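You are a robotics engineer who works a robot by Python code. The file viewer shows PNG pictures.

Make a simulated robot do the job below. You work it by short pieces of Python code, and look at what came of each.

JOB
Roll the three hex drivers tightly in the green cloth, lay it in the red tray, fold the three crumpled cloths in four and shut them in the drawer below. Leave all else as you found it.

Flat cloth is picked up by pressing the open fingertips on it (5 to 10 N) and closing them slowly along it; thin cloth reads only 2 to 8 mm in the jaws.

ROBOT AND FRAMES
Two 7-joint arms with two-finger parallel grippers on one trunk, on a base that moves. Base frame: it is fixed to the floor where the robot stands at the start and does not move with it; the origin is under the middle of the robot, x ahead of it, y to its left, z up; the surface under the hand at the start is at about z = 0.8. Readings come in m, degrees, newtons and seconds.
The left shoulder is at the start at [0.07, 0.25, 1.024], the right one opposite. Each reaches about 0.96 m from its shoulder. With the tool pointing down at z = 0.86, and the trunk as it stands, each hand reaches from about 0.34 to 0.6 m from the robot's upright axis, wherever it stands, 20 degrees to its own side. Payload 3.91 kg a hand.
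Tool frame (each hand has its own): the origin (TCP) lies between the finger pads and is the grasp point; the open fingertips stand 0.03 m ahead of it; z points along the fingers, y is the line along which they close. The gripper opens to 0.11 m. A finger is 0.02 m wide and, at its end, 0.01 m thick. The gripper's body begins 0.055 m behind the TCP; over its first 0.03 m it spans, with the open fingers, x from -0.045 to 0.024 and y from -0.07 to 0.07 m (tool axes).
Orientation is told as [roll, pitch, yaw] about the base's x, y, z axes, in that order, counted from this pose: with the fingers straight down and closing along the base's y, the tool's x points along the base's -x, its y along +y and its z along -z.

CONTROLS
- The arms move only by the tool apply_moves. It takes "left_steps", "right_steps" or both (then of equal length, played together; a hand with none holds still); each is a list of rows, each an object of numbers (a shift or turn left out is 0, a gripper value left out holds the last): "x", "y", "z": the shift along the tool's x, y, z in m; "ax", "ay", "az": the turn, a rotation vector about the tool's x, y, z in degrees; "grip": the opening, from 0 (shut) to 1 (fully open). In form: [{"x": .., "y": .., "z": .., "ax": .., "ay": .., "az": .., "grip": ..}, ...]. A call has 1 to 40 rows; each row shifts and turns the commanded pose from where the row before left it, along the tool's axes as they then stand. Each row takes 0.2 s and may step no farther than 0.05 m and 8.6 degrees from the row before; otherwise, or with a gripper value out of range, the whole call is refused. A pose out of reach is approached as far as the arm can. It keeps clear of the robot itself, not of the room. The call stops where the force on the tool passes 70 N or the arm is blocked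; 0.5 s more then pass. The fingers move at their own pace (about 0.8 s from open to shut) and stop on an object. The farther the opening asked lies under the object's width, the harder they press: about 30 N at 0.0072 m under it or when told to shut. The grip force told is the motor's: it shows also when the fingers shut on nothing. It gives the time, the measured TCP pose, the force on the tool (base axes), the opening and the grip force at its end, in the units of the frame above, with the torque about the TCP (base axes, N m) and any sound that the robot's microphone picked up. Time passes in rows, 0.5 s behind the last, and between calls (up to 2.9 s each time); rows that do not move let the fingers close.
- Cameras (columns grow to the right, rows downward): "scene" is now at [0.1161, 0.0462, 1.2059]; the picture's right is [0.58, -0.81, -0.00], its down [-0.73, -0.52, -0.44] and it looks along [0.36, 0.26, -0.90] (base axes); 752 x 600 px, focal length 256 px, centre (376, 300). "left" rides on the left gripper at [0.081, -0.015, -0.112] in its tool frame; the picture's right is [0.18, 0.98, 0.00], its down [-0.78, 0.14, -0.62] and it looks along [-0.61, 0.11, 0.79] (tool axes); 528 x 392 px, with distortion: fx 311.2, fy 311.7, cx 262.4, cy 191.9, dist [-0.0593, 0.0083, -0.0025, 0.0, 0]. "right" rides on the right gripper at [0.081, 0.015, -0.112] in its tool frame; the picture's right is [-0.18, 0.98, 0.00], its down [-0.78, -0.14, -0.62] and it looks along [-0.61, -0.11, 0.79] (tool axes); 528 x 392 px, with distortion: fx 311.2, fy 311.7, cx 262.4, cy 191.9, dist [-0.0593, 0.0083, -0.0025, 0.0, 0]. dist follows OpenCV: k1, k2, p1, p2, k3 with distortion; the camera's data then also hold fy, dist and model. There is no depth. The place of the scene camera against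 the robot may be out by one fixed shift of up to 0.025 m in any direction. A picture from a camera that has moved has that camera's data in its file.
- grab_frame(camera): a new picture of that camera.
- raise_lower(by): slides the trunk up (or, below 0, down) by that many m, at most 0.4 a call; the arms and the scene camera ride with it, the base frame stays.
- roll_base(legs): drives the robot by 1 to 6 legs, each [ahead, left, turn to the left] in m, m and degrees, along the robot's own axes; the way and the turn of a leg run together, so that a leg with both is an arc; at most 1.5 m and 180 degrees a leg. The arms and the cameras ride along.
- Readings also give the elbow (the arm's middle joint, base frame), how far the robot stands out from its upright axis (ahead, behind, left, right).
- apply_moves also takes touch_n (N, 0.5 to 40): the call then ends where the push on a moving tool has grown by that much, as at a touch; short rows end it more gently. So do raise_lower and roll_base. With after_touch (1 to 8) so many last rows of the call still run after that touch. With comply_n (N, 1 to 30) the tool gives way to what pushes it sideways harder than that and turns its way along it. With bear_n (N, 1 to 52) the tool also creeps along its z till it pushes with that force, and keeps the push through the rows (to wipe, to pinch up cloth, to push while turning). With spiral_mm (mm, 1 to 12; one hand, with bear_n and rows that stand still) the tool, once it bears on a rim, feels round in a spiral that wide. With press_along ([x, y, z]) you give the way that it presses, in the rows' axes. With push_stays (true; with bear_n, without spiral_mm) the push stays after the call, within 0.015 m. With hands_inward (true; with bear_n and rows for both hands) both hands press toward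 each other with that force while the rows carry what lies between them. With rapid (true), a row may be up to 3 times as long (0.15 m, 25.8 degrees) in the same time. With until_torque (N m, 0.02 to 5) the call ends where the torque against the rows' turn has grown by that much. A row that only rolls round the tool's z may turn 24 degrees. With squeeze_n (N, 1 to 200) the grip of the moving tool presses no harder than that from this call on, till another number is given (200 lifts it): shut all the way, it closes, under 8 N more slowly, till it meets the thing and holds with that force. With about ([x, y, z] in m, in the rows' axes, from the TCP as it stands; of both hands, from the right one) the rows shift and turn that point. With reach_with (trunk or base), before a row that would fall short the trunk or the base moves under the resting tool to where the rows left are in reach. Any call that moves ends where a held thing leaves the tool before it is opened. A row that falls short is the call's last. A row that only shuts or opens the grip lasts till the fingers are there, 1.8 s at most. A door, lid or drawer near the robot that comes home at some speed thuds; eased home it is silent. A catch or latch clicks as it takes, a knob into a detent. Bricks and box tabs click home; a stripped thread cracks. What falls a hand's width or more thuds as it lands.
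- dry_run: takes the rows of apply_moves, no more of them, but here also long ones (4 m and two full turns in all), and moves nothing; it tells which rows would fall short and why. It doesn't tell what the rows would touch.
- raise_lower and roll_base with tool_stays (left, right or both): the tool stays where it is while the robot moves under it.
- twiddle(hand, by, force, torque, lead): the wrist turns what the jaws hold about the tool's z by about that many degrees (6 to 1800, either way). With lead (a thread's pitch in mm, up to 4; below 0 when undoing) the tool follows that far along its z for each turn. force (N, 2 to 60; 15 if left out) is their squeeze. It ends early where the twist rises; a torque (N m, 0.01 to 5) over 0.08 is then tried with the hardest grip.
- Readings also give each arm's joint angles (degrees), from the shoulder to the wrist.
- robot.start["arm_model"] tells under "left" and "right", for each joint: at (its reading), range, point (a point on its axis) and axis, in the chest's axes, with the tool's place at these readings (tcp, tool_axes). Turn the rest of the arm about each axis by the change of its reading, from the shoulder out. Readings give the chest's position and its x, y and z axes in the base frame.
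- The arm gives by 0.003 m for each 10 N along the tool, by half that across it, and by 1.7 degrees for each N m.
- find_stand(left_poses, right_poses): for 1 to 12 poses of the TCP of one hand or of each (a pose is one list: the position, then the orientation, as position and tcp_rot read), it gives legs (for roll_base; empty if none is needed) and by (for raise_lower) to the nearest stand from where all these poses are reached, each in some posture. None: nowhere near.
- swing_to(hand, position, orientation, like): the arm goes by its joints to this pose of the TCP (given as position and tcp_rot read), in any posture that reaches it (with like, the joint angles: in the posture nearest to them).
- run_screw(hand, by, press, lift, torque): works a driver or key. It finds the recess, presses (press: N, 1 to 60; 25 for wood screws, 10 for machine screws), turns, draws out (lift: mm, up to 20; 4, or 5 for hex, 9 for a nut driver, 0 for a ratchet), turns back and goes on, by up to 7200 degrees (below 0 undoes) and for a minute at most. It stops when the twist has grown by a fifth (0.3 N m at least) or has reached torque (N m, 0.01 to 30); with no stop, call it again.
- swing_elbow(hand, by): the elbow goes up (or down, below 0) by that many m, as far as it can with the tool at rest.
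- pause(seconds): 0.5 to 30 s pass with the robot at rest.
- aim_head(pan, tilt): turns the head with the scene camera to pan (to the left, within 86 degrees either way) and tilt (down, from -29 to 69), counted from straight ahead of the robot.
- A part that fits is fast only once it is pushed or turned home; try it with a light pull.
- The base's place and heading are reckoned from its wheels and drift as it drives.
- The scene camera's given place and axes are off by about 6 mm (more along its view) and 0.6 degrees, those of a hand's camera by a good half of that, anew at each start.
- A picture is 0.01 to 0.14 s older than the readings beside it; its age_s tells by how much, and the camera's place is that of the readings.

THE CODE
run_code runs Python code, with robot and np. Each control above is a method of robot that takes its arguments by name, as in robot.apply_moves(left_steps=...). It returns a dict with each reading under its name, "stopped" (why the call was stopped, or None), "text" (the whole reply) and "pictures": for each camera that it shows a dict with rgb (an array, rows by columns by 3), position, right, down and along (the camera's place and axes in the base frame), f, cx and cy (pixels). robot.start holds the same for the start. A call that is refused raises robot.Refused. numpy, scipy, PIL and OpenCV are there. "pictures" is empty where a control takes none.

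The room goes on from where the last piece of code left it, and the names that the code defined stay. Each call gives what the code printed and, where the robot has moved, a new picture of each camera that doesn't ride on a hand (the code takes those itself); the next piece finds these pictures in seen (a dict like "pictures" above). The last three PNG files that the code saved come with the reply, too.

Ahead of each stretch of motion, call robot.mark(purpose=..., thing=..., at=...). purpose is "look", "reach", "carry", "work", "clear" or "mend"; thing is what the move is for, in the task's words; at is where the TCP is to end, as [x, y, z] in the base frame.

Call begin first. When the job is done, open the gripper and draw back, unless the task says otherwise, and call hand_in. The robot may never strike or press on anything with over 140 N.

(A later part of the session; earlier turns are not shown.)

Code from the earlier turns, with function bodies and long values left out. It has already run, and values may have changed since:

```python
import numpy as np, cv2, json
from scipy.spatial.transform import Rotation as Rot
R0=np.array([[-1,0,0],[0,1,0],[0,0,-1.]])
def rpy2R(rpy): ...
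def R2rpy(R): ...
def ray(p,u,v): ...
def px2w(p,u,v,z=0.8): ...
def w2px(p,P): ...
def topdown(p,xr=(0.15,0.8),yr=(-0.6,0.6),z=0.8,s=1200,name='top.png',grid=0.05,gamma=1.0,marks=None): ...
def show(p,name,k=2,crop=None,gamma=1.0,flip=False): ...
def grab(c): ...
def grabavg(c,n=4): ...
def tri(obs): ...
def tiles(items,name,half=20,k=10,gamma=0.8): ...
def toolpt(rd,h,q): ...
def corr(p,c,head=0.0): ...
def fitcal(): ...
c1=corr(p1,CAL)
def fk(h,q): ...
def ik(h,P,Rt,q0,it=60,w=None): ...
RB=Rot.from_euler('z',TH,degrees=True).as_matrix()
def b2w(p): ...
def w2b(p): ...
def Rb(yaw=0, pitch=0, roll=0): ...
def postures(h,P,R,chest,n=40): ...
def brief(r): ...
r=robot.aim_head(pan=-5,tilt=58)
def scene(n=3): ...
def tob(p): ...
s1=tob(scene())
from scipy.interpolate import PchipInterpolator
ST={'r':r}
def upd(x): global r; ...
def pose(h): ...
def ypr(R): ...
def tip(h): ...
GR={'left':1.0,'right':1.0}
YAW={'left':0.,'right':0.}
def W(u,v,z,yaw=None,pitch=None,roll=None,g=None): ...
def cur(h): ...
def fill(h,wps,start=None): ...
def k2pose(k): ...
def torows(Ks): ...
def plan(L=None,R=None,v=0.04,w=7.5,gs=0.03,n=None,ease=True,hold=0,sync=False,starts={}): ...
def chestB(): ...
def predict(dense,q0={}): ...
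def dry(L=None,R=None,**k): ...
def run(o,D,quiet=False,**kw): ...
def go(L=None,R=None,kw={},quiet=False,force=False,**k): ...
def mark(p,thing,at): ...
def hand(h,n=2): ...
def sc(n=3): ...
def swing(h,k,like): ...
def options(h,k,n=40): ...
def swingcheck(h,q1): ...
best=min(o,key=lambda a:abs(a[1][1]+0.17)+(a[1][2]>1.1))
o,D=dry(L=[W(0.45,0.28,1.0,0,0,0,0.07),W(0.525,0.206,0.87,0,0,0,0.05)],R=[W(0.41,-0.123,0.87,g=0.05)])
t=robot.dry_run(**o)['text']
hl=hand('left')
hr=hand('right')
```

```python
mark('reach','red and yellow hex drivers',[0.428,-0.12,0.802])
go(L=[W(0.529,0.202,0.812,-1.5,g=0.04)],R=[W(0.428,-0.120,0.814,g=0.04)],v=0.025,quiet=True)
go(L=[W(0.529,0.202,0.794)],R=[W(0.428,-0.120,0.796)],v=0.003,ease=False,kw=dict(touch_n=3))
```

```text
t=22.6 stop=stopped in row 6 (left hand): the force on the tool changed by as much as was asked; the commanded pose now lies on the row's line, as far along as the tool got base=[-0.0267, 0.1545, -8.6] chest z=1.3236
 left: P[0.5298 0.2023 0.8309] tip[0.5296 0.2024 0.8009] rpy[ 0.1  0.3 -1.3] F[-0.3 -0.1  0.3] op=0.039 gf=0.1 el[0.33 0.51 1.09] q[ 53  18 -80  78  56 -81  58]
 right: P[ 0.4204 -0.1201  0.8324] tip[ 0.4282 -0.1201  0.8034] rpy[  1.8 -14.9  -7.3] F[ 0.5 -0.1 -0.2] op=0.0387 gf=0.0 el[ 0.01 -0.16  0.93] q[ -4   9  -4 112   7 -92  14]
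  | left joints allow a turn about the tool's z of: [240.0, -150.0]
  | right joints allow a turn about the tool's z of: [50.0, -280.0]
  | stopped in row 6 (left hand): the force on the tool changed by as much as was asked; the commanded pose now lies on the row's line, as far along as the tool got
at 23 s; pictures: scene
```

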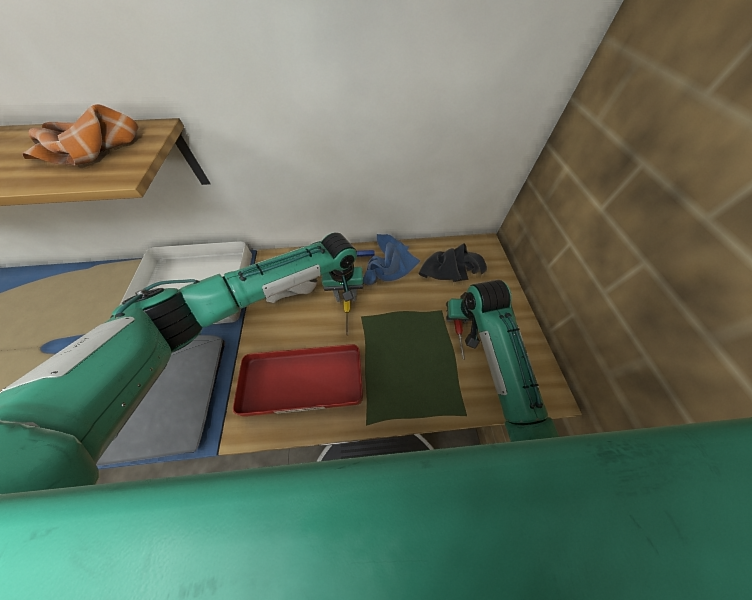

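```python
mark('work','red and yellow hex drivers',[0.428,-0.12,0.804])
go(L=[W(None,None,0.802,g=0.0)],R=[W(None,None,0.8045,g=0.0)],n=3,hold=2,ease=False,kw=dict(squeeze_n=20))
k=cur('right'); Rp=Rot.from_euler('z',90-k[3],degrees=True).as_matrix()@pose('right')[1]; a=ypr(Rp); print(a)
o,D=dry(L=[W(0.525,0.205,0.86),W(0.47,0.25,0.9,-45)],R=[W(0.425,-0.115,0.85),W(0.37,0.04,0.87,*(0.8*a+0.2*k[3:6])),W(0.358,0.074,0.83,*a)])
```

```text
t=24.3 stop=None base=[-0.0267, 0.1545, -8.6] chest z=1.3237
 left: P[0.5291 0.202  0.8319] tip[0.5291 0.2021 0.8019] rpy[ 0.2  0.  -1.3] F[-0.2 -0.  -0.1] op=0.0198 gf=16.8 el[0.33 0.51 1.09] q[ 53  18 -80  79  56 -81  58]
 right: P[ 0.4206 -0.1198  0.8326] tip[ 0.4282 -0.1198  0.8036] rpy[  1.9 -14.6  -7.3] F[ 0.6 -0.   0. ] op=0.0198 gf=17.2 el[ 0.01 -0.16  0.93] q[ -4   9  -4 112   7 -92  14]
  | left joints allow a turn about the tool's z of: [240.0, -150.0]
  | right joints allow a turn about the tool's z of: [50.0, -280.0]
[90.25010541  1.90168579 14.59978521]
19 rows: every row is in reach
 model left err 0.0002 elbow v 0.5 0.59 zmin 1.09 end [0.33 0.59 1.15] [ 60.  31. -83. 102.  63. -87.  25.]
 model right err 0.0001 elbow v -0.21 -0.16 zmin 0.93 end [ 0.09 -0.21  0.95] [  9.  18. -36. 112.  33. -99. -45.]
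at 24 s; pictures: scene
```

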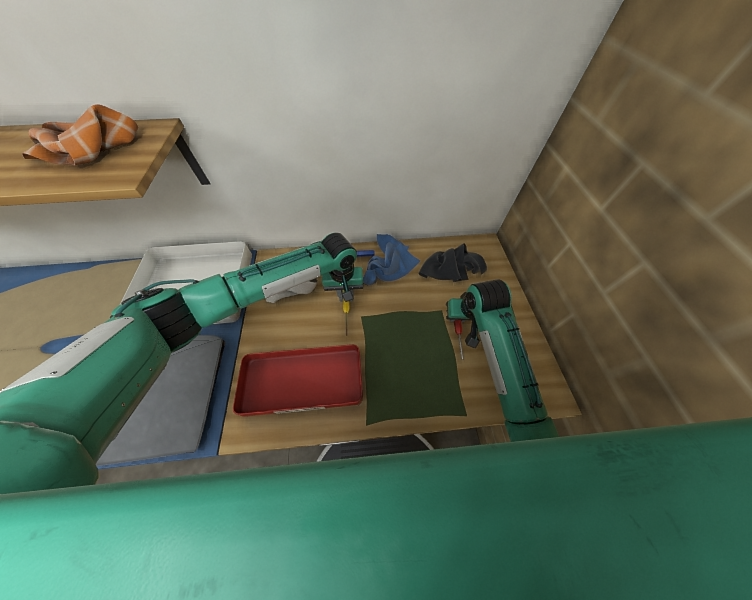

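```python
mark('carry','red hex driver',[0.358,0.074,0.806])
go(L=[W(0.525,0.205,0.86,-8),W(0.43,0.27,0.89,-90)],R=[W(0.425,-0.115,0.85),W(0.368,0.05,0.865,*(0.85*a+0.15*k[3:6])),W(0.358,0.074,0.825,*a)])
hl=hand('left'); hr=hand('right')
show(hl,'a.png',flip=True,k=1.5); show(hr,'b.png',flip=True,k=1.5)
```

```text
t=29.2 stop=None base=[-0.0267, 0.1545, -8.6] chest z=1.3235
 left: P[0.4309 0.2705 0.92  ] tip[0.4308 0.2704 0.89  ] rpy[ -0.2  -0.2 -89.8] F[-0.2 -0.2 -0.5] op=0.0198 gf=16.6 el[0.32 0.62 1.17] q[ 63  36 -90 109  64 -82 -15]
 right: P[0.3591 0.0667 0.8542] tip[0.3582 0.0741 0.8251] rpy[  1.8 -14.3  89.7] F[-0.1 -0.3 -0.6] op=0.0198 gf=17.2 el[ 0.09 -0.22  0.95] q[  9  18 -36 112  33 -98 -45]
  | left joints allow a turn about the tool's z of: [160.0, -220.0]
  | right joints allow a turn about the tool's z of: [110.0, -190.0]
at 29 s; pictures: scene, a.png, b.png
```

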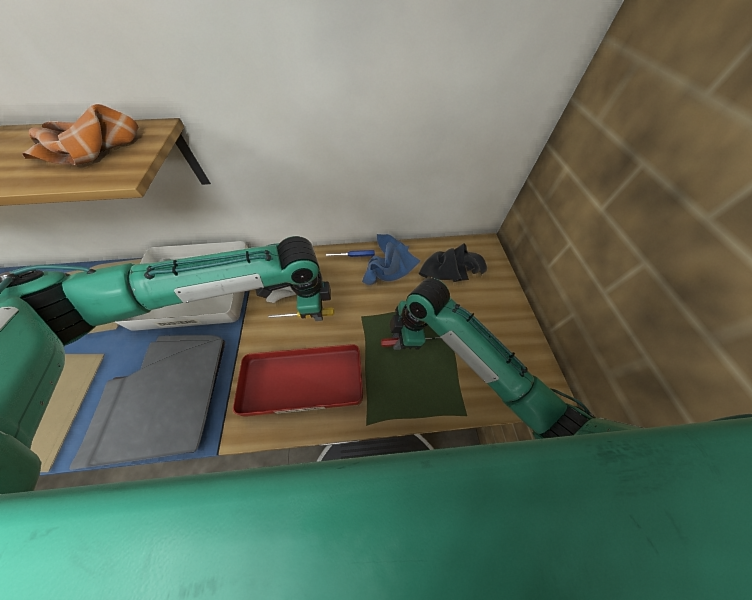

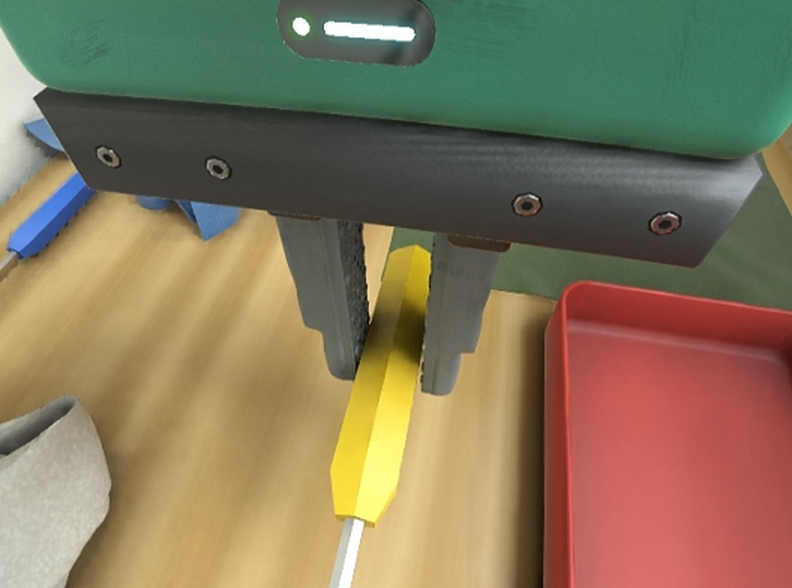

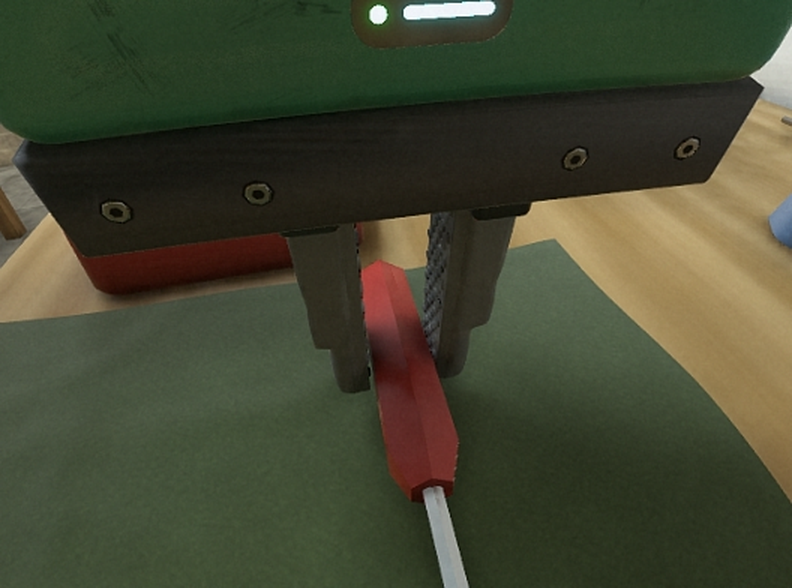

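```python
go(R=[W(0.358,0.074,0.800)],v=0.005,ease=False,kw=dict(touch_n=2.5))
mark('clear','red hex driver',[0.40,-0.12,0.89])
go(R=[W(None,None,None,g=0.032)],n=3,ease=False,quiet=True)
mark('carry','yellow hex driver',[0.334,0.004,0.804])
o,D=dry(L=[W(0.42,0.26,0.89),W(0.345,0.06,0.875),W(0.334,0.004,0.835)],R=[W(0.358,0.068,0.85),W(0.42,-0.13,0.91,90,-8,10),W(0.45,-0.17,0.92,90,-10,5)],sync=True)
if robot.dry_run(**o)['text'].startswith('every'): run(o,D)
hl=hand('left'); hr=hand('right'); s=sc()
show(hl,'a.png',flip=True,k=1.5)
topdown(hl,xr=(0.28,0.42),yr=(-0.1,0.16),z=0.812,s=4000,name='b.png',grid=0.01)
```

```text
t=31.0 stop=stopped in row 6 (right hand): the force on the tool changed by as much as was asked; the commanded pose now lies on the row's line, as far along as the tool got base=[-0.0267, 0.1545, -8.6] chest z=1.3234
 left: P[0.4309 0.2704 0.9199] tip[0.4308 0.2703 0.8899] rpy[ -0.2  -0.2 -89.8] F[-0.3 -0.3 -0.1] op=0.0198 gf=17.0 el[0.32 0.62 1.17] q[ 63  36 -90 109  64 -82 -15]
 right: P[0.3586 0.0661 0.8339] tip[0.3577 0.0736 0.8049] rpy[  1.8 -14.4  89.7] F[-0.3 -0.  -0.1] op=0.0198 gf=17.3 el[ 0.08 -0.22  0.95] q[  8  19 -37 110  32 -96 -46]
  | right joints allow a turn about the tool's z of: [110.0, -190.0]
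  | stopped in row 6 (right hand): the force on the tool changed by as much as was asked; the commanded pose now lies on the row's line, as far along as the tool got
10 rows: every row is in reach
 model left err 0.0001 elbow v 0.37 0.62 zmin 1.09 end [0.35 0.37 1.09] [ 55.  -1. -96.  90.  55. -86.   4.]
 model right err 0.0001 elbow v -0.36 -0.22 zmin 0.95 end [ 0.1  -0.36  1.03] [ 12.  40. -17. 116.  44. -98. -60.]
t=34.5 stop=stopped in row 8 (right hand): the arm was blocked (forearm on something outside); the commanded pose is now the measured one base=[-0.0267, 0.1544, -8.6] chest z=1.323
 left: P[0.3641 0.1243 0.9125] tip[0.364  0.1242 0.8825] rpy[ -0.2  -0.1 -89.8] F[ 0.   0.  -0.6] op=0.0198 gf=17.3 el[0.35 0.5  1.12] q[ 59  17 -92 107  59 -88   2]
 right: P[ 0.3936 -0.0732  0.9272] tip[ 0.3962 -0.0667  0.898 ] rpy[ -5.3 -12.4  91.2] F[ 0.3 -0.4  0. ] op=0.033 gf=0.2 el[ 0.08 -0.3   0.98] q[   7   30  -20  121   42 -102  -55]
  | left joints allow a turn about the tool's z of: [180.0, -200.0]
  | right joints allow a turn about the tool's z of: [240.0, -140.0]
  | the right forearm leant on something, up to 40 N
  | stops so far: 1
  | stopped in row 8 (right hand): the arm was blocked (forearm on something outside); the commanded pose is now the measured one
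at 34 s; pictures: scene, a.png, b.png
```

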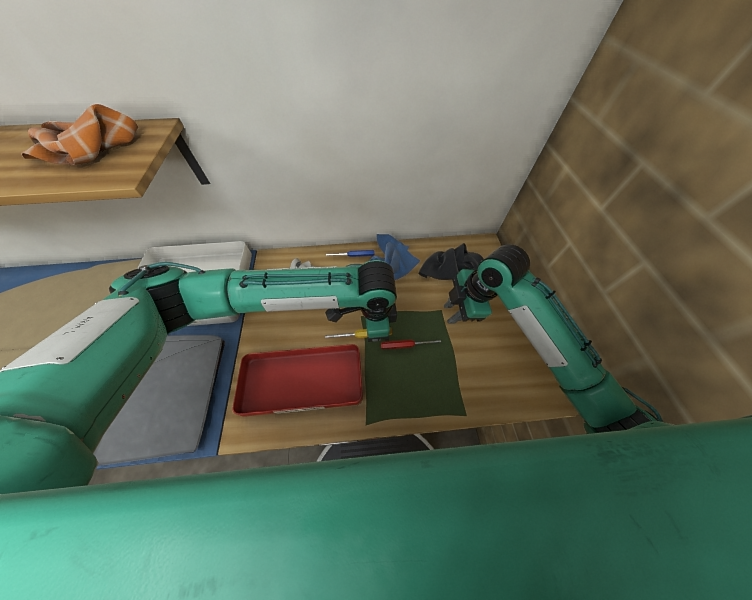

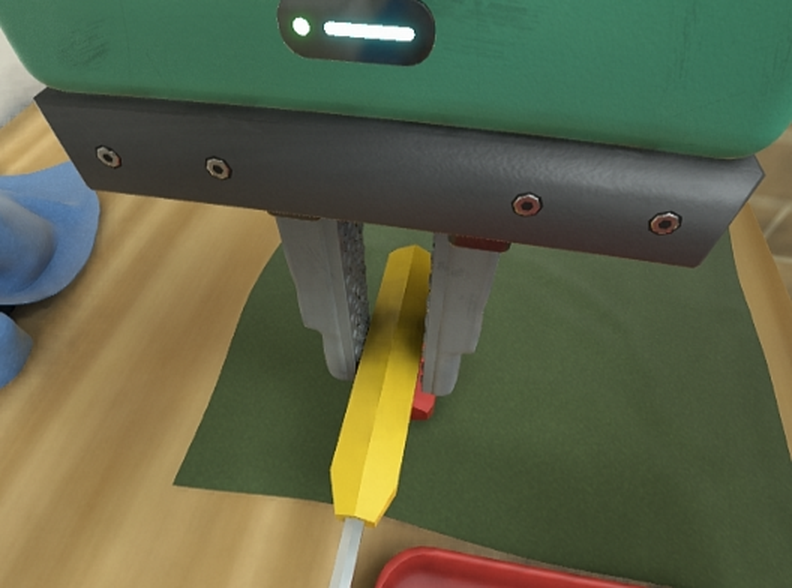

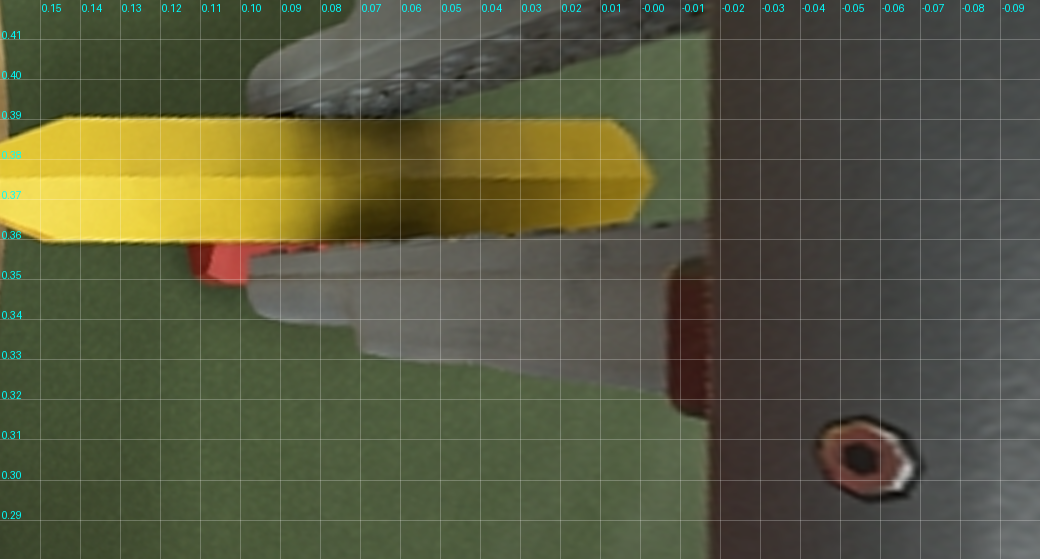

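```python
WALLV=-0.372; WALLU=0.765; ELMIN=-0.255
def predict(dense,q0={},pr=True):
    C,A=chestB(); res={}; bad=[]
    for h,D in dense.items():
        q=np.array(q0.get(h,ST['r'][h+'_joint angles'])); els=[]; emax=0; wr=[]; hp=[]; j6=0
        for k in D:
            P,R=k2pose(k); q,e=ik(h,A.T@(P-C),A.T@R,q); emax=max(emax,e); pts=fk(h,q)[2]; els.append(C+A@pts[3]); wr.append(C+A@pts[5]); j6=max(j6,abs(q[5]))
            hp.append([P+R@np.array(c) for c in [(x,y,z) for x in (-0.045,0.024) for y in (-0.07,0.07) for z in (-0.055,-0.11)]+[(0.105,y,z) for y in (-0.035,0.035) for z in (-0.095,-0.135)]])
        els=np.array(els); wr=np.array(wr); hp=np.array(hp).reshape(-1,3); res[h]=q
        if els[:,1].min()<min(ELMIN,els[0,1]-0.003): bad.append(h+' elbow at wall')
        if ((els[:,2]<0.885)&(els[:,0]>0.04)).any(): bad.append(h+' elbow low')
        if wr[:,1].min()<WALLV+0.09 or wr[:,0].max()>WALLU-0.075: bad.append(h+' wrist at wall')
        if hp[:,1].min()<WALLV+0.015 or hp[:,0].max()>WALLU-0.008: bad.append(h+' hand at wall')
        if ((hp[:,2]<0.803)&(hp[:,0]>0.125)&(hp[:,2]>0.76)).any(): bad.append(h+' hand body at bench')
        if pr: print(' model',h,'err',round(emax,4),'elbow v',els[:,1].min().round(2),els[:,1].max().round(2),'zmin',els[:,2].min().round(2),'j6',round(j6),'end',els[-1].round(2),q.round())
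    if bad and pr: print(' GUARD',bad)
    res['bad']=bad
    return res
def go(L=None,R=None,kw={},quiet=False,force=False,**k):
    o,D=plan(L,R,**k)
    t=robot.dry_run(**o)['text']
    if not t.startswith('every row') and not force: raise Exception('DRY: '+t)
    if predict(D,pr=False)['bad']: predict(D); raise Exception('GUARD')
    return run(o,D,quiet,**kw)
def family(h,k=None,q=None):
    # postures along the elbow's swing with the tool at rest
    C,A=chestB(); P,R=pose(h) if k is None else k2pose(np.array(k,float)); P=A.T@(P-C); R=A.T@R
    q0=np.array(ST['r'][h+'_joint angles'] if q is None else q,float); q0,_=ik(h,P,R,q0); out=[]
    for sg in (1,-1):
        q=q0.copy(); prev=None; part=[]
        for i in range(14):
            p,_,pts,ax=fk(h,q); J=np.concatenate([np.cross(ax,p-pts).T,ax.T]); nn=np.linalg.svd(J)[2][-1]
            if prev is None: nn=nn*sg*np.sign(nn[2])
            elif nn@prev<0: nn=-nn
            prev=nn; q,e=ik(h,P,R,q+10*nn)
            if e>1e-3 or (part and abs(part[-1][0]-q).max()<1): break
            part.append((q.copy(),C+A@fk(h,q)[2][3]))
        out=part[::-1]+[(q0,C+A@fk(h,q0)[2][3])] if sg==1 else out+part
    return out
for q,e in family('right'): print(q.round(),e.round(3))
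```

```text
[   3.   11.   -6.  121.   25. -114.  -73.] [ 0.06  -0.178  0.931]
[   3.   14.   -8.  121.   28. -112.  -69.] [ 0.062 -0.198  0.936]
[   4.   19.  -11.  121.   33. -110.  -64.] [ 0.067 -0.232  0.947]
[   6.   25.  -15.  121.   37. -106.  -59.] [ 0.074 -0.265  0.96 ]
[   8.   30.  -20.  121.   41. -103.  -55.] [ 0.083 -0.295  0.977]
[ 10.  35. -25. 121.  45. -99. -50.] [ 0.094 -0.324  0.997]
[ 13.  39. -30. 121.  48. -95. -47.] [ 0.106 -0.349  1.019]
[ 17.  44. -35. 121.  51. -90. -43.] [ 0.118 -0.37   1.042]
[ 21.  47. -42. 121.  53. -87. -40.] [ 0.131 -0.388  1.065]
[ 25.  50. -48. 121.  55. -83. -37.] [ 0.144 -0.402  1.087]
[ 31.  53. -55. 121.  57. -79. -35.] [ 0.157 -0.412  1.109]
[ 36.  55. -61. 121.  59. -76. -33.] [ 0.169 -0.42   1.13 ]
[ 42.  56. -68. 121.  60. -72. -31.] [ 0.181 -0.426  1.15 ]
[ 47.  57. -76. 121.  61. -69. -29.] [ 0.192 -0.43   1.169]
[ 53.  58. -83. 121.  62. -66. -27.] [ 0.203 -0.432  1.188]
[ 59.  58. -90. 121.  63. -63. -25.] [ 0.214 -0.433  1.207]
[ 65.  58. -97. 121.  64. -60. -23.] [ 0.224 -0.432  1.225]
[  71.   57. -104.  121.   65.  -57.  -22.] [ 0.235 -0.43   1.244]
[  77.   56. -111.  121.   65.  -54.  -20.] [ 0.247 -0.427  1.263]
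at 34 s; pictures: none, as the robot has not moved
```

```python
mark('mend','right elbow off the wall',tip('right'))
x=upd(robot.swing_elbow(hand='right',by=-0.04)); brief(x)
for tgt in ([0.50,-0.16,0.88,70,-20,5],[0.50,-0.15,0.88,90,-20,0],[0.5,-0.16,0.88,60,-20,-5]):
    o,D=dry(L=[W(0.343,0.05,0.872),W(0.334,0.004,0.83)],R=[W(*tgt)])
```

```text
t=35.5 stop=None base=[-0.0267, 0.1546, -8.6] chest z=1.3234
 left: P[0.3641 0.1248 0.9124] tip[0.364  0.1247 0.8824] rpy[ -0.2  -0.2 -89.8] F[ 0.2  0.2 -0.3] op=0.0198 gf=17.4 el[0.35 0.5  1.12] q[ 59  17 -92 107  59 -88   2]
 right: P[ 0.394  -0.0726  0.9275] tip[ 0.3967 -0.0661  0.8983] rpy[ -5.4 -12.5  91.2] F[-0.  -0.4 -0.1] op=0.033 gf=0.0 el[ 0.06 -0.21  0.94] q[   4   17   -9  121   31 -111  -67]
  | stops so far: 1
6 rows: every row is in reach
 model left err 0.0 elbow v 0.37 0.5 zmin 1.09 j6 89 end [0.34 0.37 1.09] [ 54.  -1. -96.  90.  54. -85.   4.]
 model right err 0.0002 elbow v -0.22 -0.21 zmin 0.94 j6 111 end [ 0.08 -0.22  0.95] [  7.  17.  -2. 110.  21. -95. -62.]
6 rows: every row is in reach
 model left err 0.0 elbow v 0.37 0.5 zmin 1.09 j6 89 end [0.34 0.37 1.09] [ 54.  -1. -96.  90.  54. -85.   4.]
 model right err 0.0 elbow v -0.25 -0.21 zmin 0.94 j6 111 end [ 0.09 -0.25  0.96] [  8.  23. -11. 110.  19. -94. -73.]
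7 rows: every row is in reach
 model left err 0.0002 elbow v 0.37 0.5 zmin 1.09 j6 89 end [0.34 0.37 1.09] [ 54.  -1. -96.  90.  54. -85.   4.]
 model right err 0.0002 elbow v -0.21 -0.2 zmin 0.94 j6 111 end [ 0.09 -0.2   0.94] [  8.  15.  -6. 110.   8. -97. -50.]
at 35 s; pictures: scene
```

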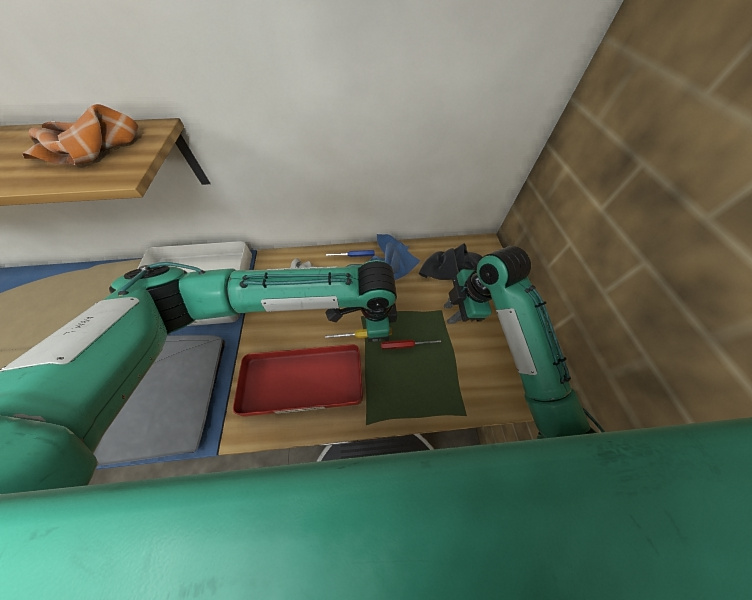

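```python
mark('carry','yellow hex driver',[0.334,0.004,0.804])
go(L=[W(0.343,0.05,0.872),W(0.334,0.004,0.83)],R=[W(0.50,-0.16,0.88,70,-20,5)])
hl=hand('left'); s=sc()
show(hl,'a.png',flip=True,k=1.5)
topdown(hl,xr=(0.28,0.42),yr=(-0.1,0.16),z=0.812,s=4000,name='b.png',grid=0.01)
```

```text
t=37.7 stop=None base=[-0.0267, 0.1545, -8.6] chest z=1.3237
 left: P[0.3343 0.0043 0.8594] tip[0.3342 0.0042 0.8294] rpy[ -0.2  -0.2 -89.8] F[-0.2 -0.  -0.5] op=0.0198 gf=17.1 el[0.34 0.37 1.09] q[ 54  -1 -96  90  54 -86   4]
 right: P[ 0.4893 -0.1624  0.9077] tip[ 0.4994 -0.1598  0.8796] rpy[-17.3 -11.   72.7] F[ 0.5 -0.2  0.1] op=0.033 gf=0.1 el[ 0.08 -0.24  0.95] q[  7  20  -4 110  24 -94 -60]
  | left joints allow a turn about the tool's z of: [190.0, -180.0]
  | right joints allow a turn about the tool's z of: [100.0, -150.0]
  | stops so far: 1
at 38 s; pictures: scene, a.png, b.png
```

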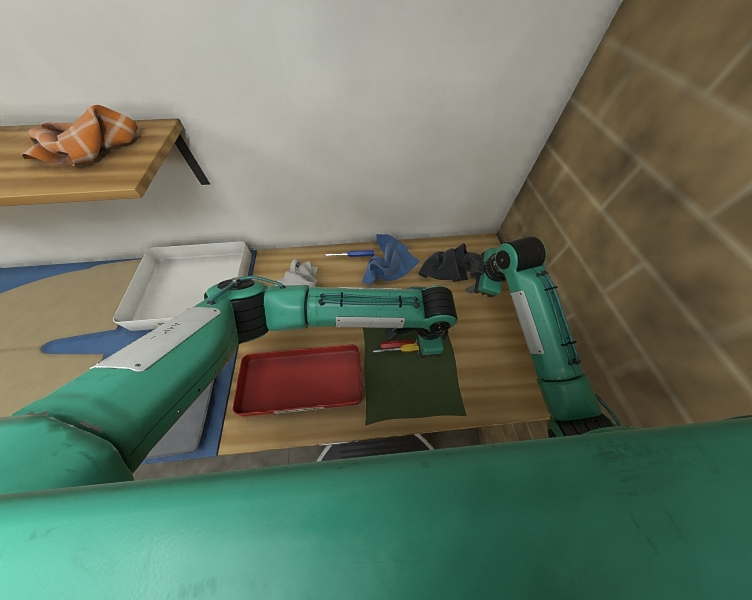

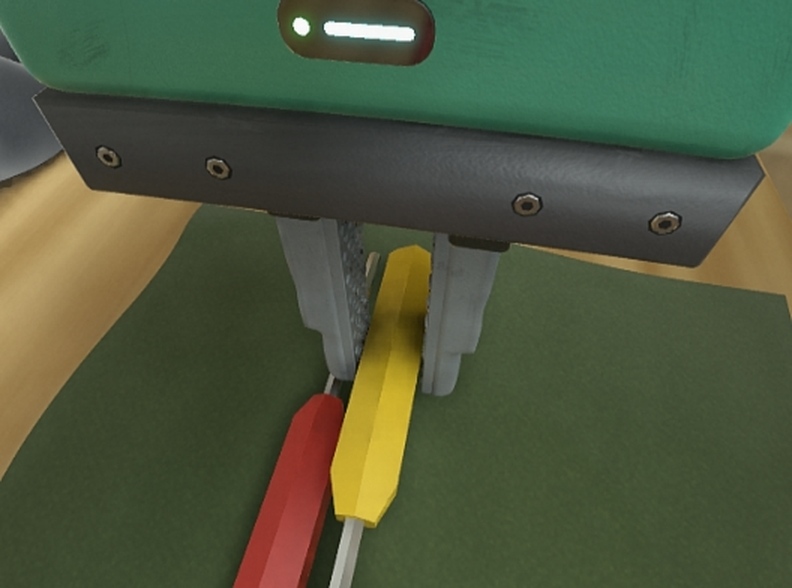

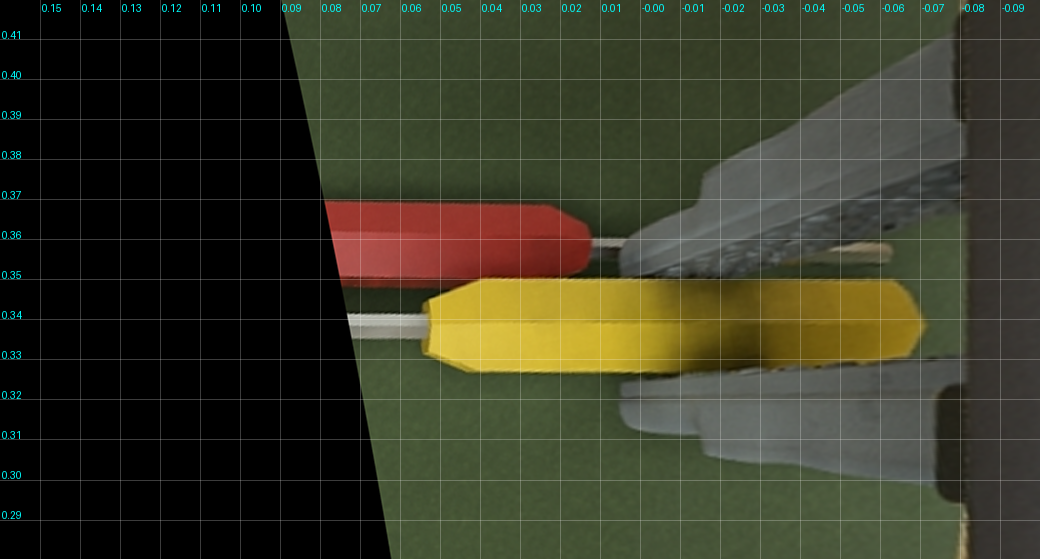

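```python
go(L=[W(0.3335,0.001,0.798)],v=0.005,ease=False,kw=dict(touch_n=2.5))
mark('clear','yellow hex driver',[0.333,0.0,0.85])
go(L=[W(0.3325,None,None,g=0.025)],n=2,hold=1,ease=False,quiet=True)
mark('reach','blue hex driver',[0.705,0.168,0.80])
o,D=dry(L=[W(0.3325,0.001,0.835),W(0.40,0.05,0.90,-90,-6,0,0.035),W(0.62,0.17,0.905,-90,-20,0,0.04),W(0.683,0.17,0.86,-90,-20,0,0.04)])
```

```text
t=39.8 stop=stopped in row 7 (left hand): the force on the tool changed by as much as was asked; the commanded pose now lies on the row's line, as far along as the tool got base=[-0.0267, 0.1545, -8.6] chest z=1.3237
 left: P[0.3339 0.0016 0.8322] tip[0.3338 0.0016 0.8022] rpy[ -0.2  -0.1 -89.8] F[0.2 0.3 0.5] op=0.0198 gf=17.4 el[0.33 0.37 1.08] q[ 52  -1 -97  87  52 -83   3]
 right: P[ 0.4893 -0.1624  0.9077] tip[ 0.4994 -0.1598  0.8796] rpy[-17.3 -11.1  72.7] F[ 0.4 -0.2  0. ] op=0.033 gf=0.1 el[ 0.08 -0.24  0.95] q[  7  20  -4 110  24 -94 -60]
  | left joints allow a turn about the tool's z of: [190.0, -180.0]
  | stops so far: 1
  | stopped in row 7 (left hand): the force on the tool changed by as much as was asked; the commanded pose now lies on the row's line, as far along as the tool got
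13 rows: every row is in reach
 model left err 0.0 elbow v 0.37 0.5 zmin 1.08 j6 90 end [0.38 0.45 1.17] [ 66.  10. -90.  62.  53. -65. -30.]
at 41 s; pictures: scene
```

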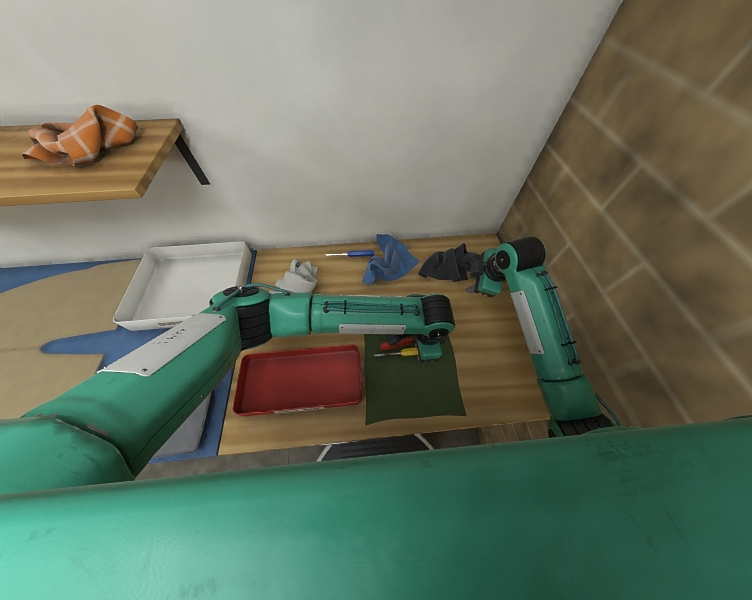

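```python
hl=hand('left'); s=sc()
show(hl,'a.png',flip=True,k=1.5)
topdown(hl,xr=(0.28,0.42),yr=(-0.1,0.16),z=0.812,s=4000,name='b.png',grid=0.01)
print(tri([(tob(c1),101,286),(s1,140,188)]), tri([(tob(c1),216,271),(s1,180,119)]))
```

```text
(array([0.51206418, 0.51046724, 1.22104745]), [array([ 1.2, -0.7]), array([-0.3,  1. ])]) (array([0.76388649, 0.52168373, 1.21765631]), [array([ 0.4, -0.3]), array([-0.2,  0.5])])
at 41 s; pictures: a.png, b.png
```

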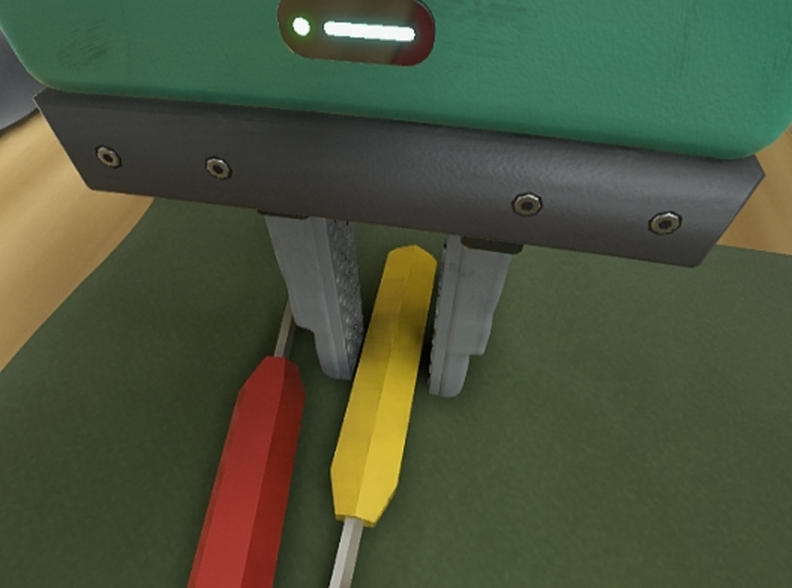

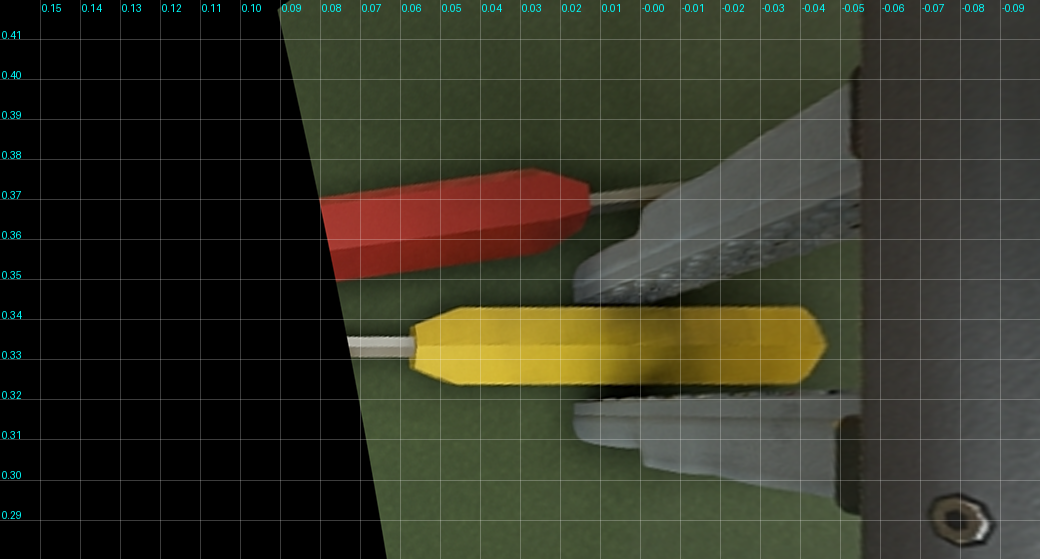

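```python
_pred0=predict
def predict(dense,q0={},pr=True):
    res=_pred0(dense,q0,pr)
    if 'left' in dense:
        C,A=chestB(); q=np.array(q0.get('left',ST['r']['left_joint angles'])); dm=9
        for k in dense['left']:
            P,R=k2pose(k); q,e=ik('left',A.T@(P-C),A.T@R,q); pts=C+fk('left',q)[2]@A.T
            S=np.concatenate([np.linspace(pts[1],pts[3],5),np.linspace(pts[3],pts[5],6),[P]])
            d=np.linalg.norm(S-np.clip(S,[0.51,0.51,1.195],[0.8,2,1.225]),axis=1).min(); dm=min(dm,d)
        if dm<0.125: res['bad'].append('left arm at shelf')
        if pr: print('  shelf distance',round(dm,3))
    return res
mark('mend','red and yellow hex drivers',[0.349,0.037,0.804])
go(L=[W(0.3325,0.001,0.83),W(0.35,0.037,0.836,g=0.068),W(0.35,0.037,0.805)],v=0.02,gs=0.02,quiet=True)
go(L=[W(0.347,0.037,0.805,g=0.040)],n=6,ease=False,hold=1,kw=dict(squeeze_n=10))
hl=hand('left')
topdown(hl,xr=(0.28,0.42),yr=(-0.1,0.16),z=0.812,s=4000,name='b.png',grid=0.01)
```

```text
t=44.9 stop=None base=[-0.0267, 0.1545, -8.6] chest z=1.3237
 left: P[0.3472 0.0368 0.8347] tip[0.347  0.0367 0.8047] rpy[ -0.4  -0.1 -89.7] F[ 0.2 -0.2  0.8] op=0.0414 gf=4.2 el[0.34 0.41 1.08] q[ 53   4 -96  91  53 -83   1]
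 right: P[ 0.4892 -0.1624  0.9077] tip[ 0.4993 -0.1598  0.8796] rpy[-17.3 -11.1  72.7] F[ 0.3 -0.2 -0.1] op=0.033 gf=0.1 el[ 0.08 -0.24  0.95] q[  7  20  -4 110  24 -94 -60]
  | left joints allow a turn about the tool's z of: [180.0, -200.0]
  | stops so far: 1
at 45 s; pictures: scene, b.png
```

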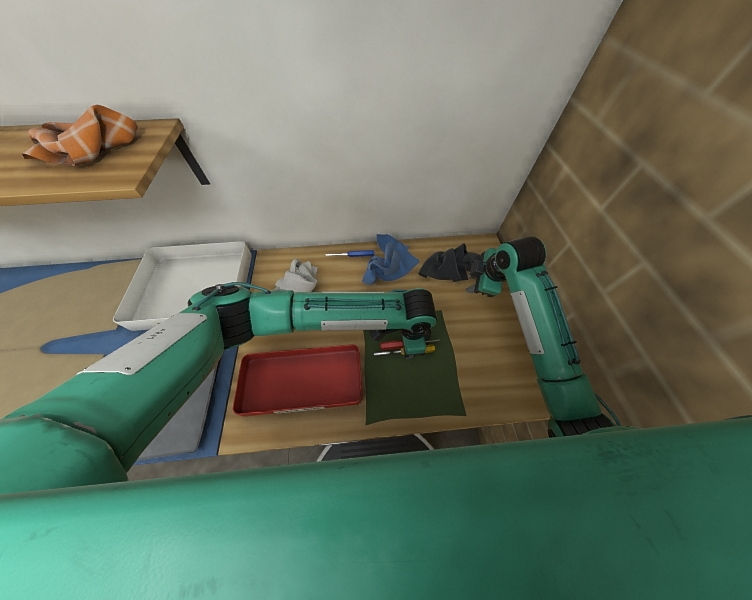

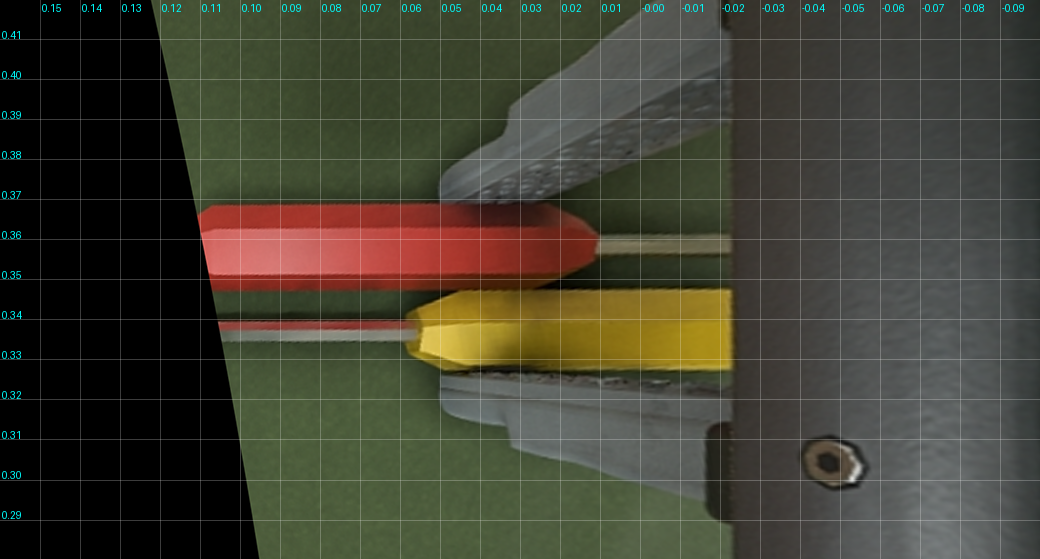

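```python
mark('clear','red and yellow hex drivers',[0.347,0.037,0.84])
go(L=[W(None,None,None,g=0.05)],n=2,ease=False,quiet=True)
mark('reach','blue hex driver',[0.705,0.168,0.80])
go(L=[W(0.347,0.037,0.84),W(0.41,0.07,0.89,-90,-6,0,0.045),W(0.62,0.17,0.895,-90,-20,0,0.042),W(0.687,0.17,0.85,-90,-20,0,0.042)])
hl=hand('left'); s=sc()
show(hl,'a.png',flip=True,k=1.5)
topdown(hl,xr=(0.64,0.79),yr=(0.05,0.29),z=0.811,s=4000,name='b.png',grid=0.01)
topdown(s,xr=(0.14,0.5),yr=(-0.12,0.2),z=0.811,s=2500,name='c.png',grid=0.02)
```

```text
t=48.6 stop=None base=[-0.0267, 0.1545, -8.6] chest z=1.3231
 left: P[0.6764 0.169  0.8791] tip[0.6867 0.169  0.8509] rpy[ 20.1   0.  -90.2] F[ 0.1 -0.1  0.2] op=0.0414 gf=0.1 el[0.38 0.45 1.16] q[ 66  10 -90  61  53 -64 -30]
 right: P[ 0.4891 -0.1622  0.9079] tip[ 0.4993 -0.1596  0.8798] rpy[-17.3 -11.1  72.7] F[ 0.7 -0.3  0.1] op=0.033 gf=0.1 el[ 0.08 -0.24  0.95] q[  7  20  -4 110  24 -94 -60]
  | left joints allow a turn about the tool's z of: [150.0, -240.0]
  | stops so far: 1
at 49 s; pictures: scene, a.png, b.png, c.png
```

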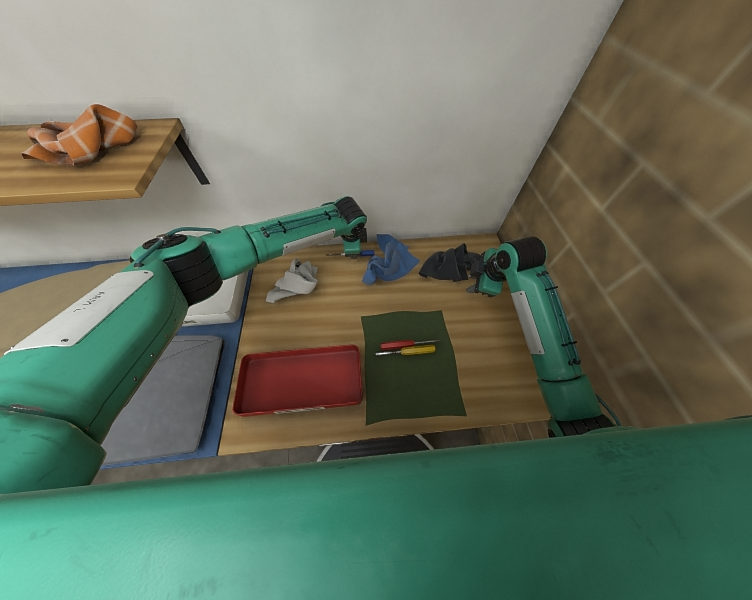

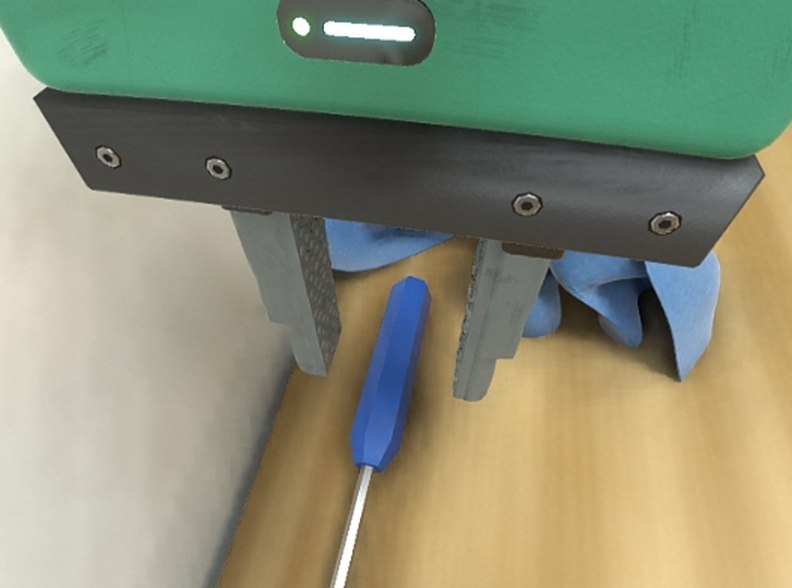

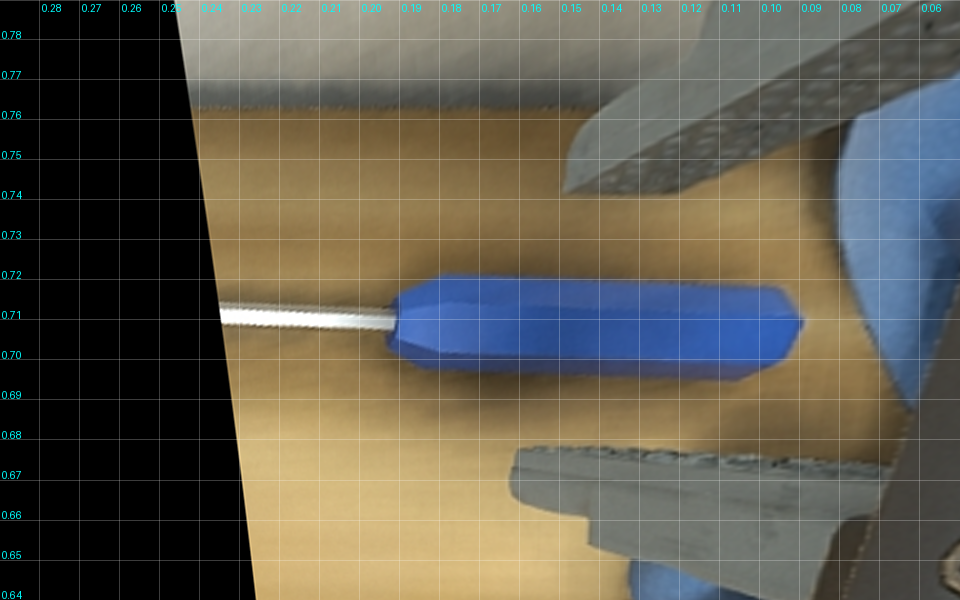

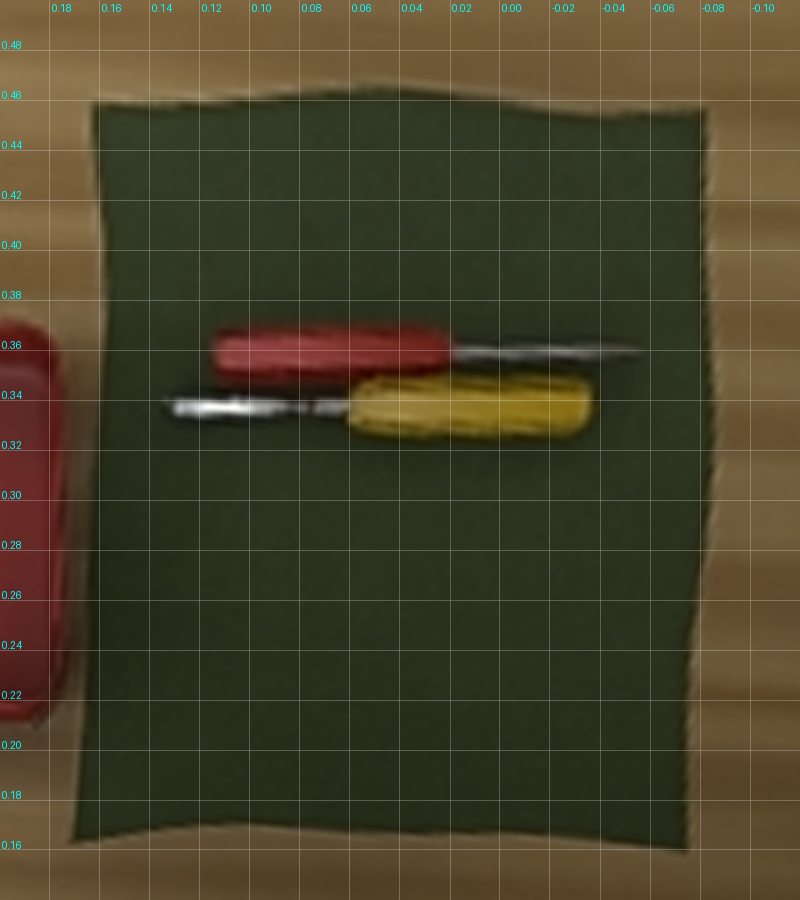

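```python
go(L=[W(0.706,0.163,0.818,-92,-18,0,0.034)],v=0.02,quiet=True)
go(L=[W(0.7095,0.163,0.805)],v=0.003,ease=False,kw=dict(touch_n=2.5))
z=tip('left')[2]
mark('work','blue hex driver',[0.7095,0.163,0.807])
go(L=[W(0.7095,0.163,z-0.0003,g=0.026),W(0.7095,0.163,z-0.0015,g=0.0)],n=4,hold=2,ease=False,kw=dict(squeeze_n=20))
hl=hand('left'); show(hl,'a.png',flip=True,k=1.5)
```

```text
t=51.4 stop=stopped in row 5 (left hand): the force on the tool changed by as much as was asked; the commanded pose now lies on the row's line, as far along as the tool got base=[-0.0267, 0.1545, -8.6] chest z=1.3231
 left: P[0.6997 0.1629 0.8375] tip[0.709 0.163 0.809] rpy[ 18.    0.8 -91.7] F[-0.9 -0.1  1. ] op=0.0354 gf=0.1 el[0.38 0.4  1.14] q[ 64   2 -89  44  56 -59 -40]
 right: P[ 0.4892 -0.1624  0.9077] tip[ 0.4993 -0.1598  0.8796] rpy[-17.3 -11.1  72.7] F[ 0.7 -0.4 -0.1] op=0.033 gf=0.1 el[ 0.08 -0.24  0.95] q[  7  20  -4 110  24 -94 -60]
  | left joints allow a turn about the tool's z of: [130.0, -240.0]
  | stops so far: 1
  | stopped in row 5 (left hand): the force on the tool changed by as much as was asked; the commanded pose now lies on the row's line, as far along as the tool got
t=53.3 stop=None base=[-0.0267, 0.1545, -8.6] chest z=1.3231
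 left: P[0.7004 0.1629 0.8367] tip[0.7098 0.163  0.8082] rpy[ 18.2   0.8 -91.8] F[ 1.3 -0.2  2.9] op=0.0198 gf=17.2 el[0.38 0.4  1.14] q[ 64   2 -89  44  56 -59 -40]
 right: P[ 0.4891 -0.1623  0.9078] tip[ 0.4993 -0.1597  0.8797] rpy[-17.3 -11.1  72.7] F[ 0.8 -0.4  0. ] op=0.033 gf=0.1 el[ 0.08 -0.24  0.95] q[  7  20  -4 110  24 -94 -60]
  | left joints allow a turn about the tool's z of: [130.0, -230.0]
  | stops so far: 1
at 53 s; pictures: scene, a.png
```

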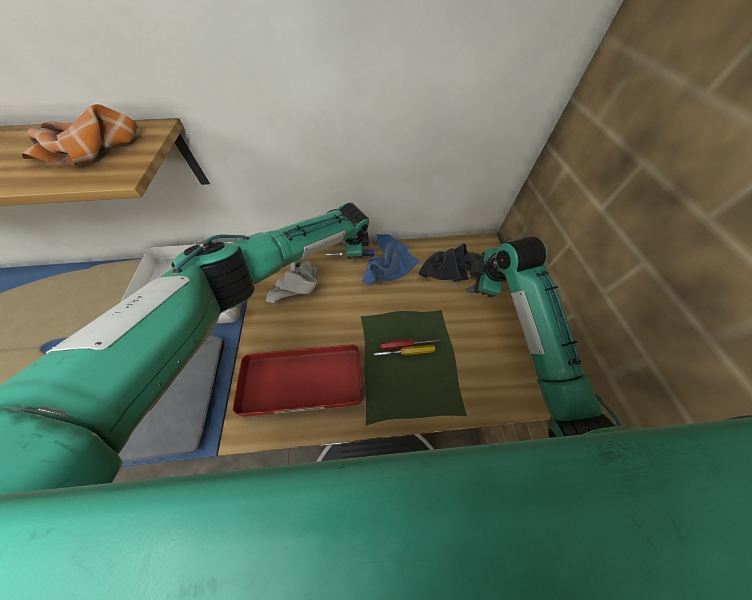

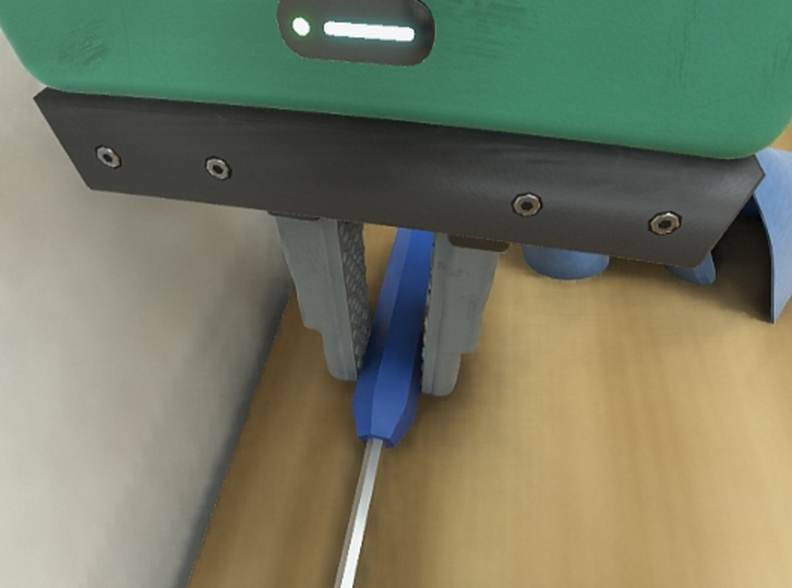

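```python
mark('carry','blue hex driver',[0.3477,0.034,0.826])
go(L=[W(0.695,0.17,0.865),W(0.60,0.16,0.90,-91,-14),W(0.39,0.05,0.88,-90,-2),W(0.3477,0.034,0.842,-90,0)])
hl=hand('left'); show(hl,'a.png',flip=True,k=1.5)
topdown(hl,xr=(0.28,0.42),yr=(-0.1,0.16),z=0.812,s=4000,name='b.png',grid=0.01)
```

```text
t=56.3 stop=None base=[-0.0267, 0.1545, -8.6] chest z=1.3233
 left: P[0.3469 0.0336 0.8722] tip[0.3468 0.0338 0.8422] rpy[ -0.1   0.3 -90. ] F[ 0.  -0.1 -0.2] op=0.0198 gf=17.3 el[0.35 0.4  1.09] q[ 55   4 -94  94  55 -87   3]
 right: P[ 0.4893 -0.1625  0.9077] tip[ 0.4994 -0.1599  0.8796] rpy[-17.3 -11.1  72.7] F[ 0.6 -0.5  0.3] op=0.033 gf=0.0 el[ 0.08 -0.24  0.95] q[  7  20  -4 110  24 -94 -60]
  | left joints allow a turn about the tool's z of: [180.0, -200.0]
  | stops so far: 1
at 56 s; pictures: scene, a.png, b.png
```

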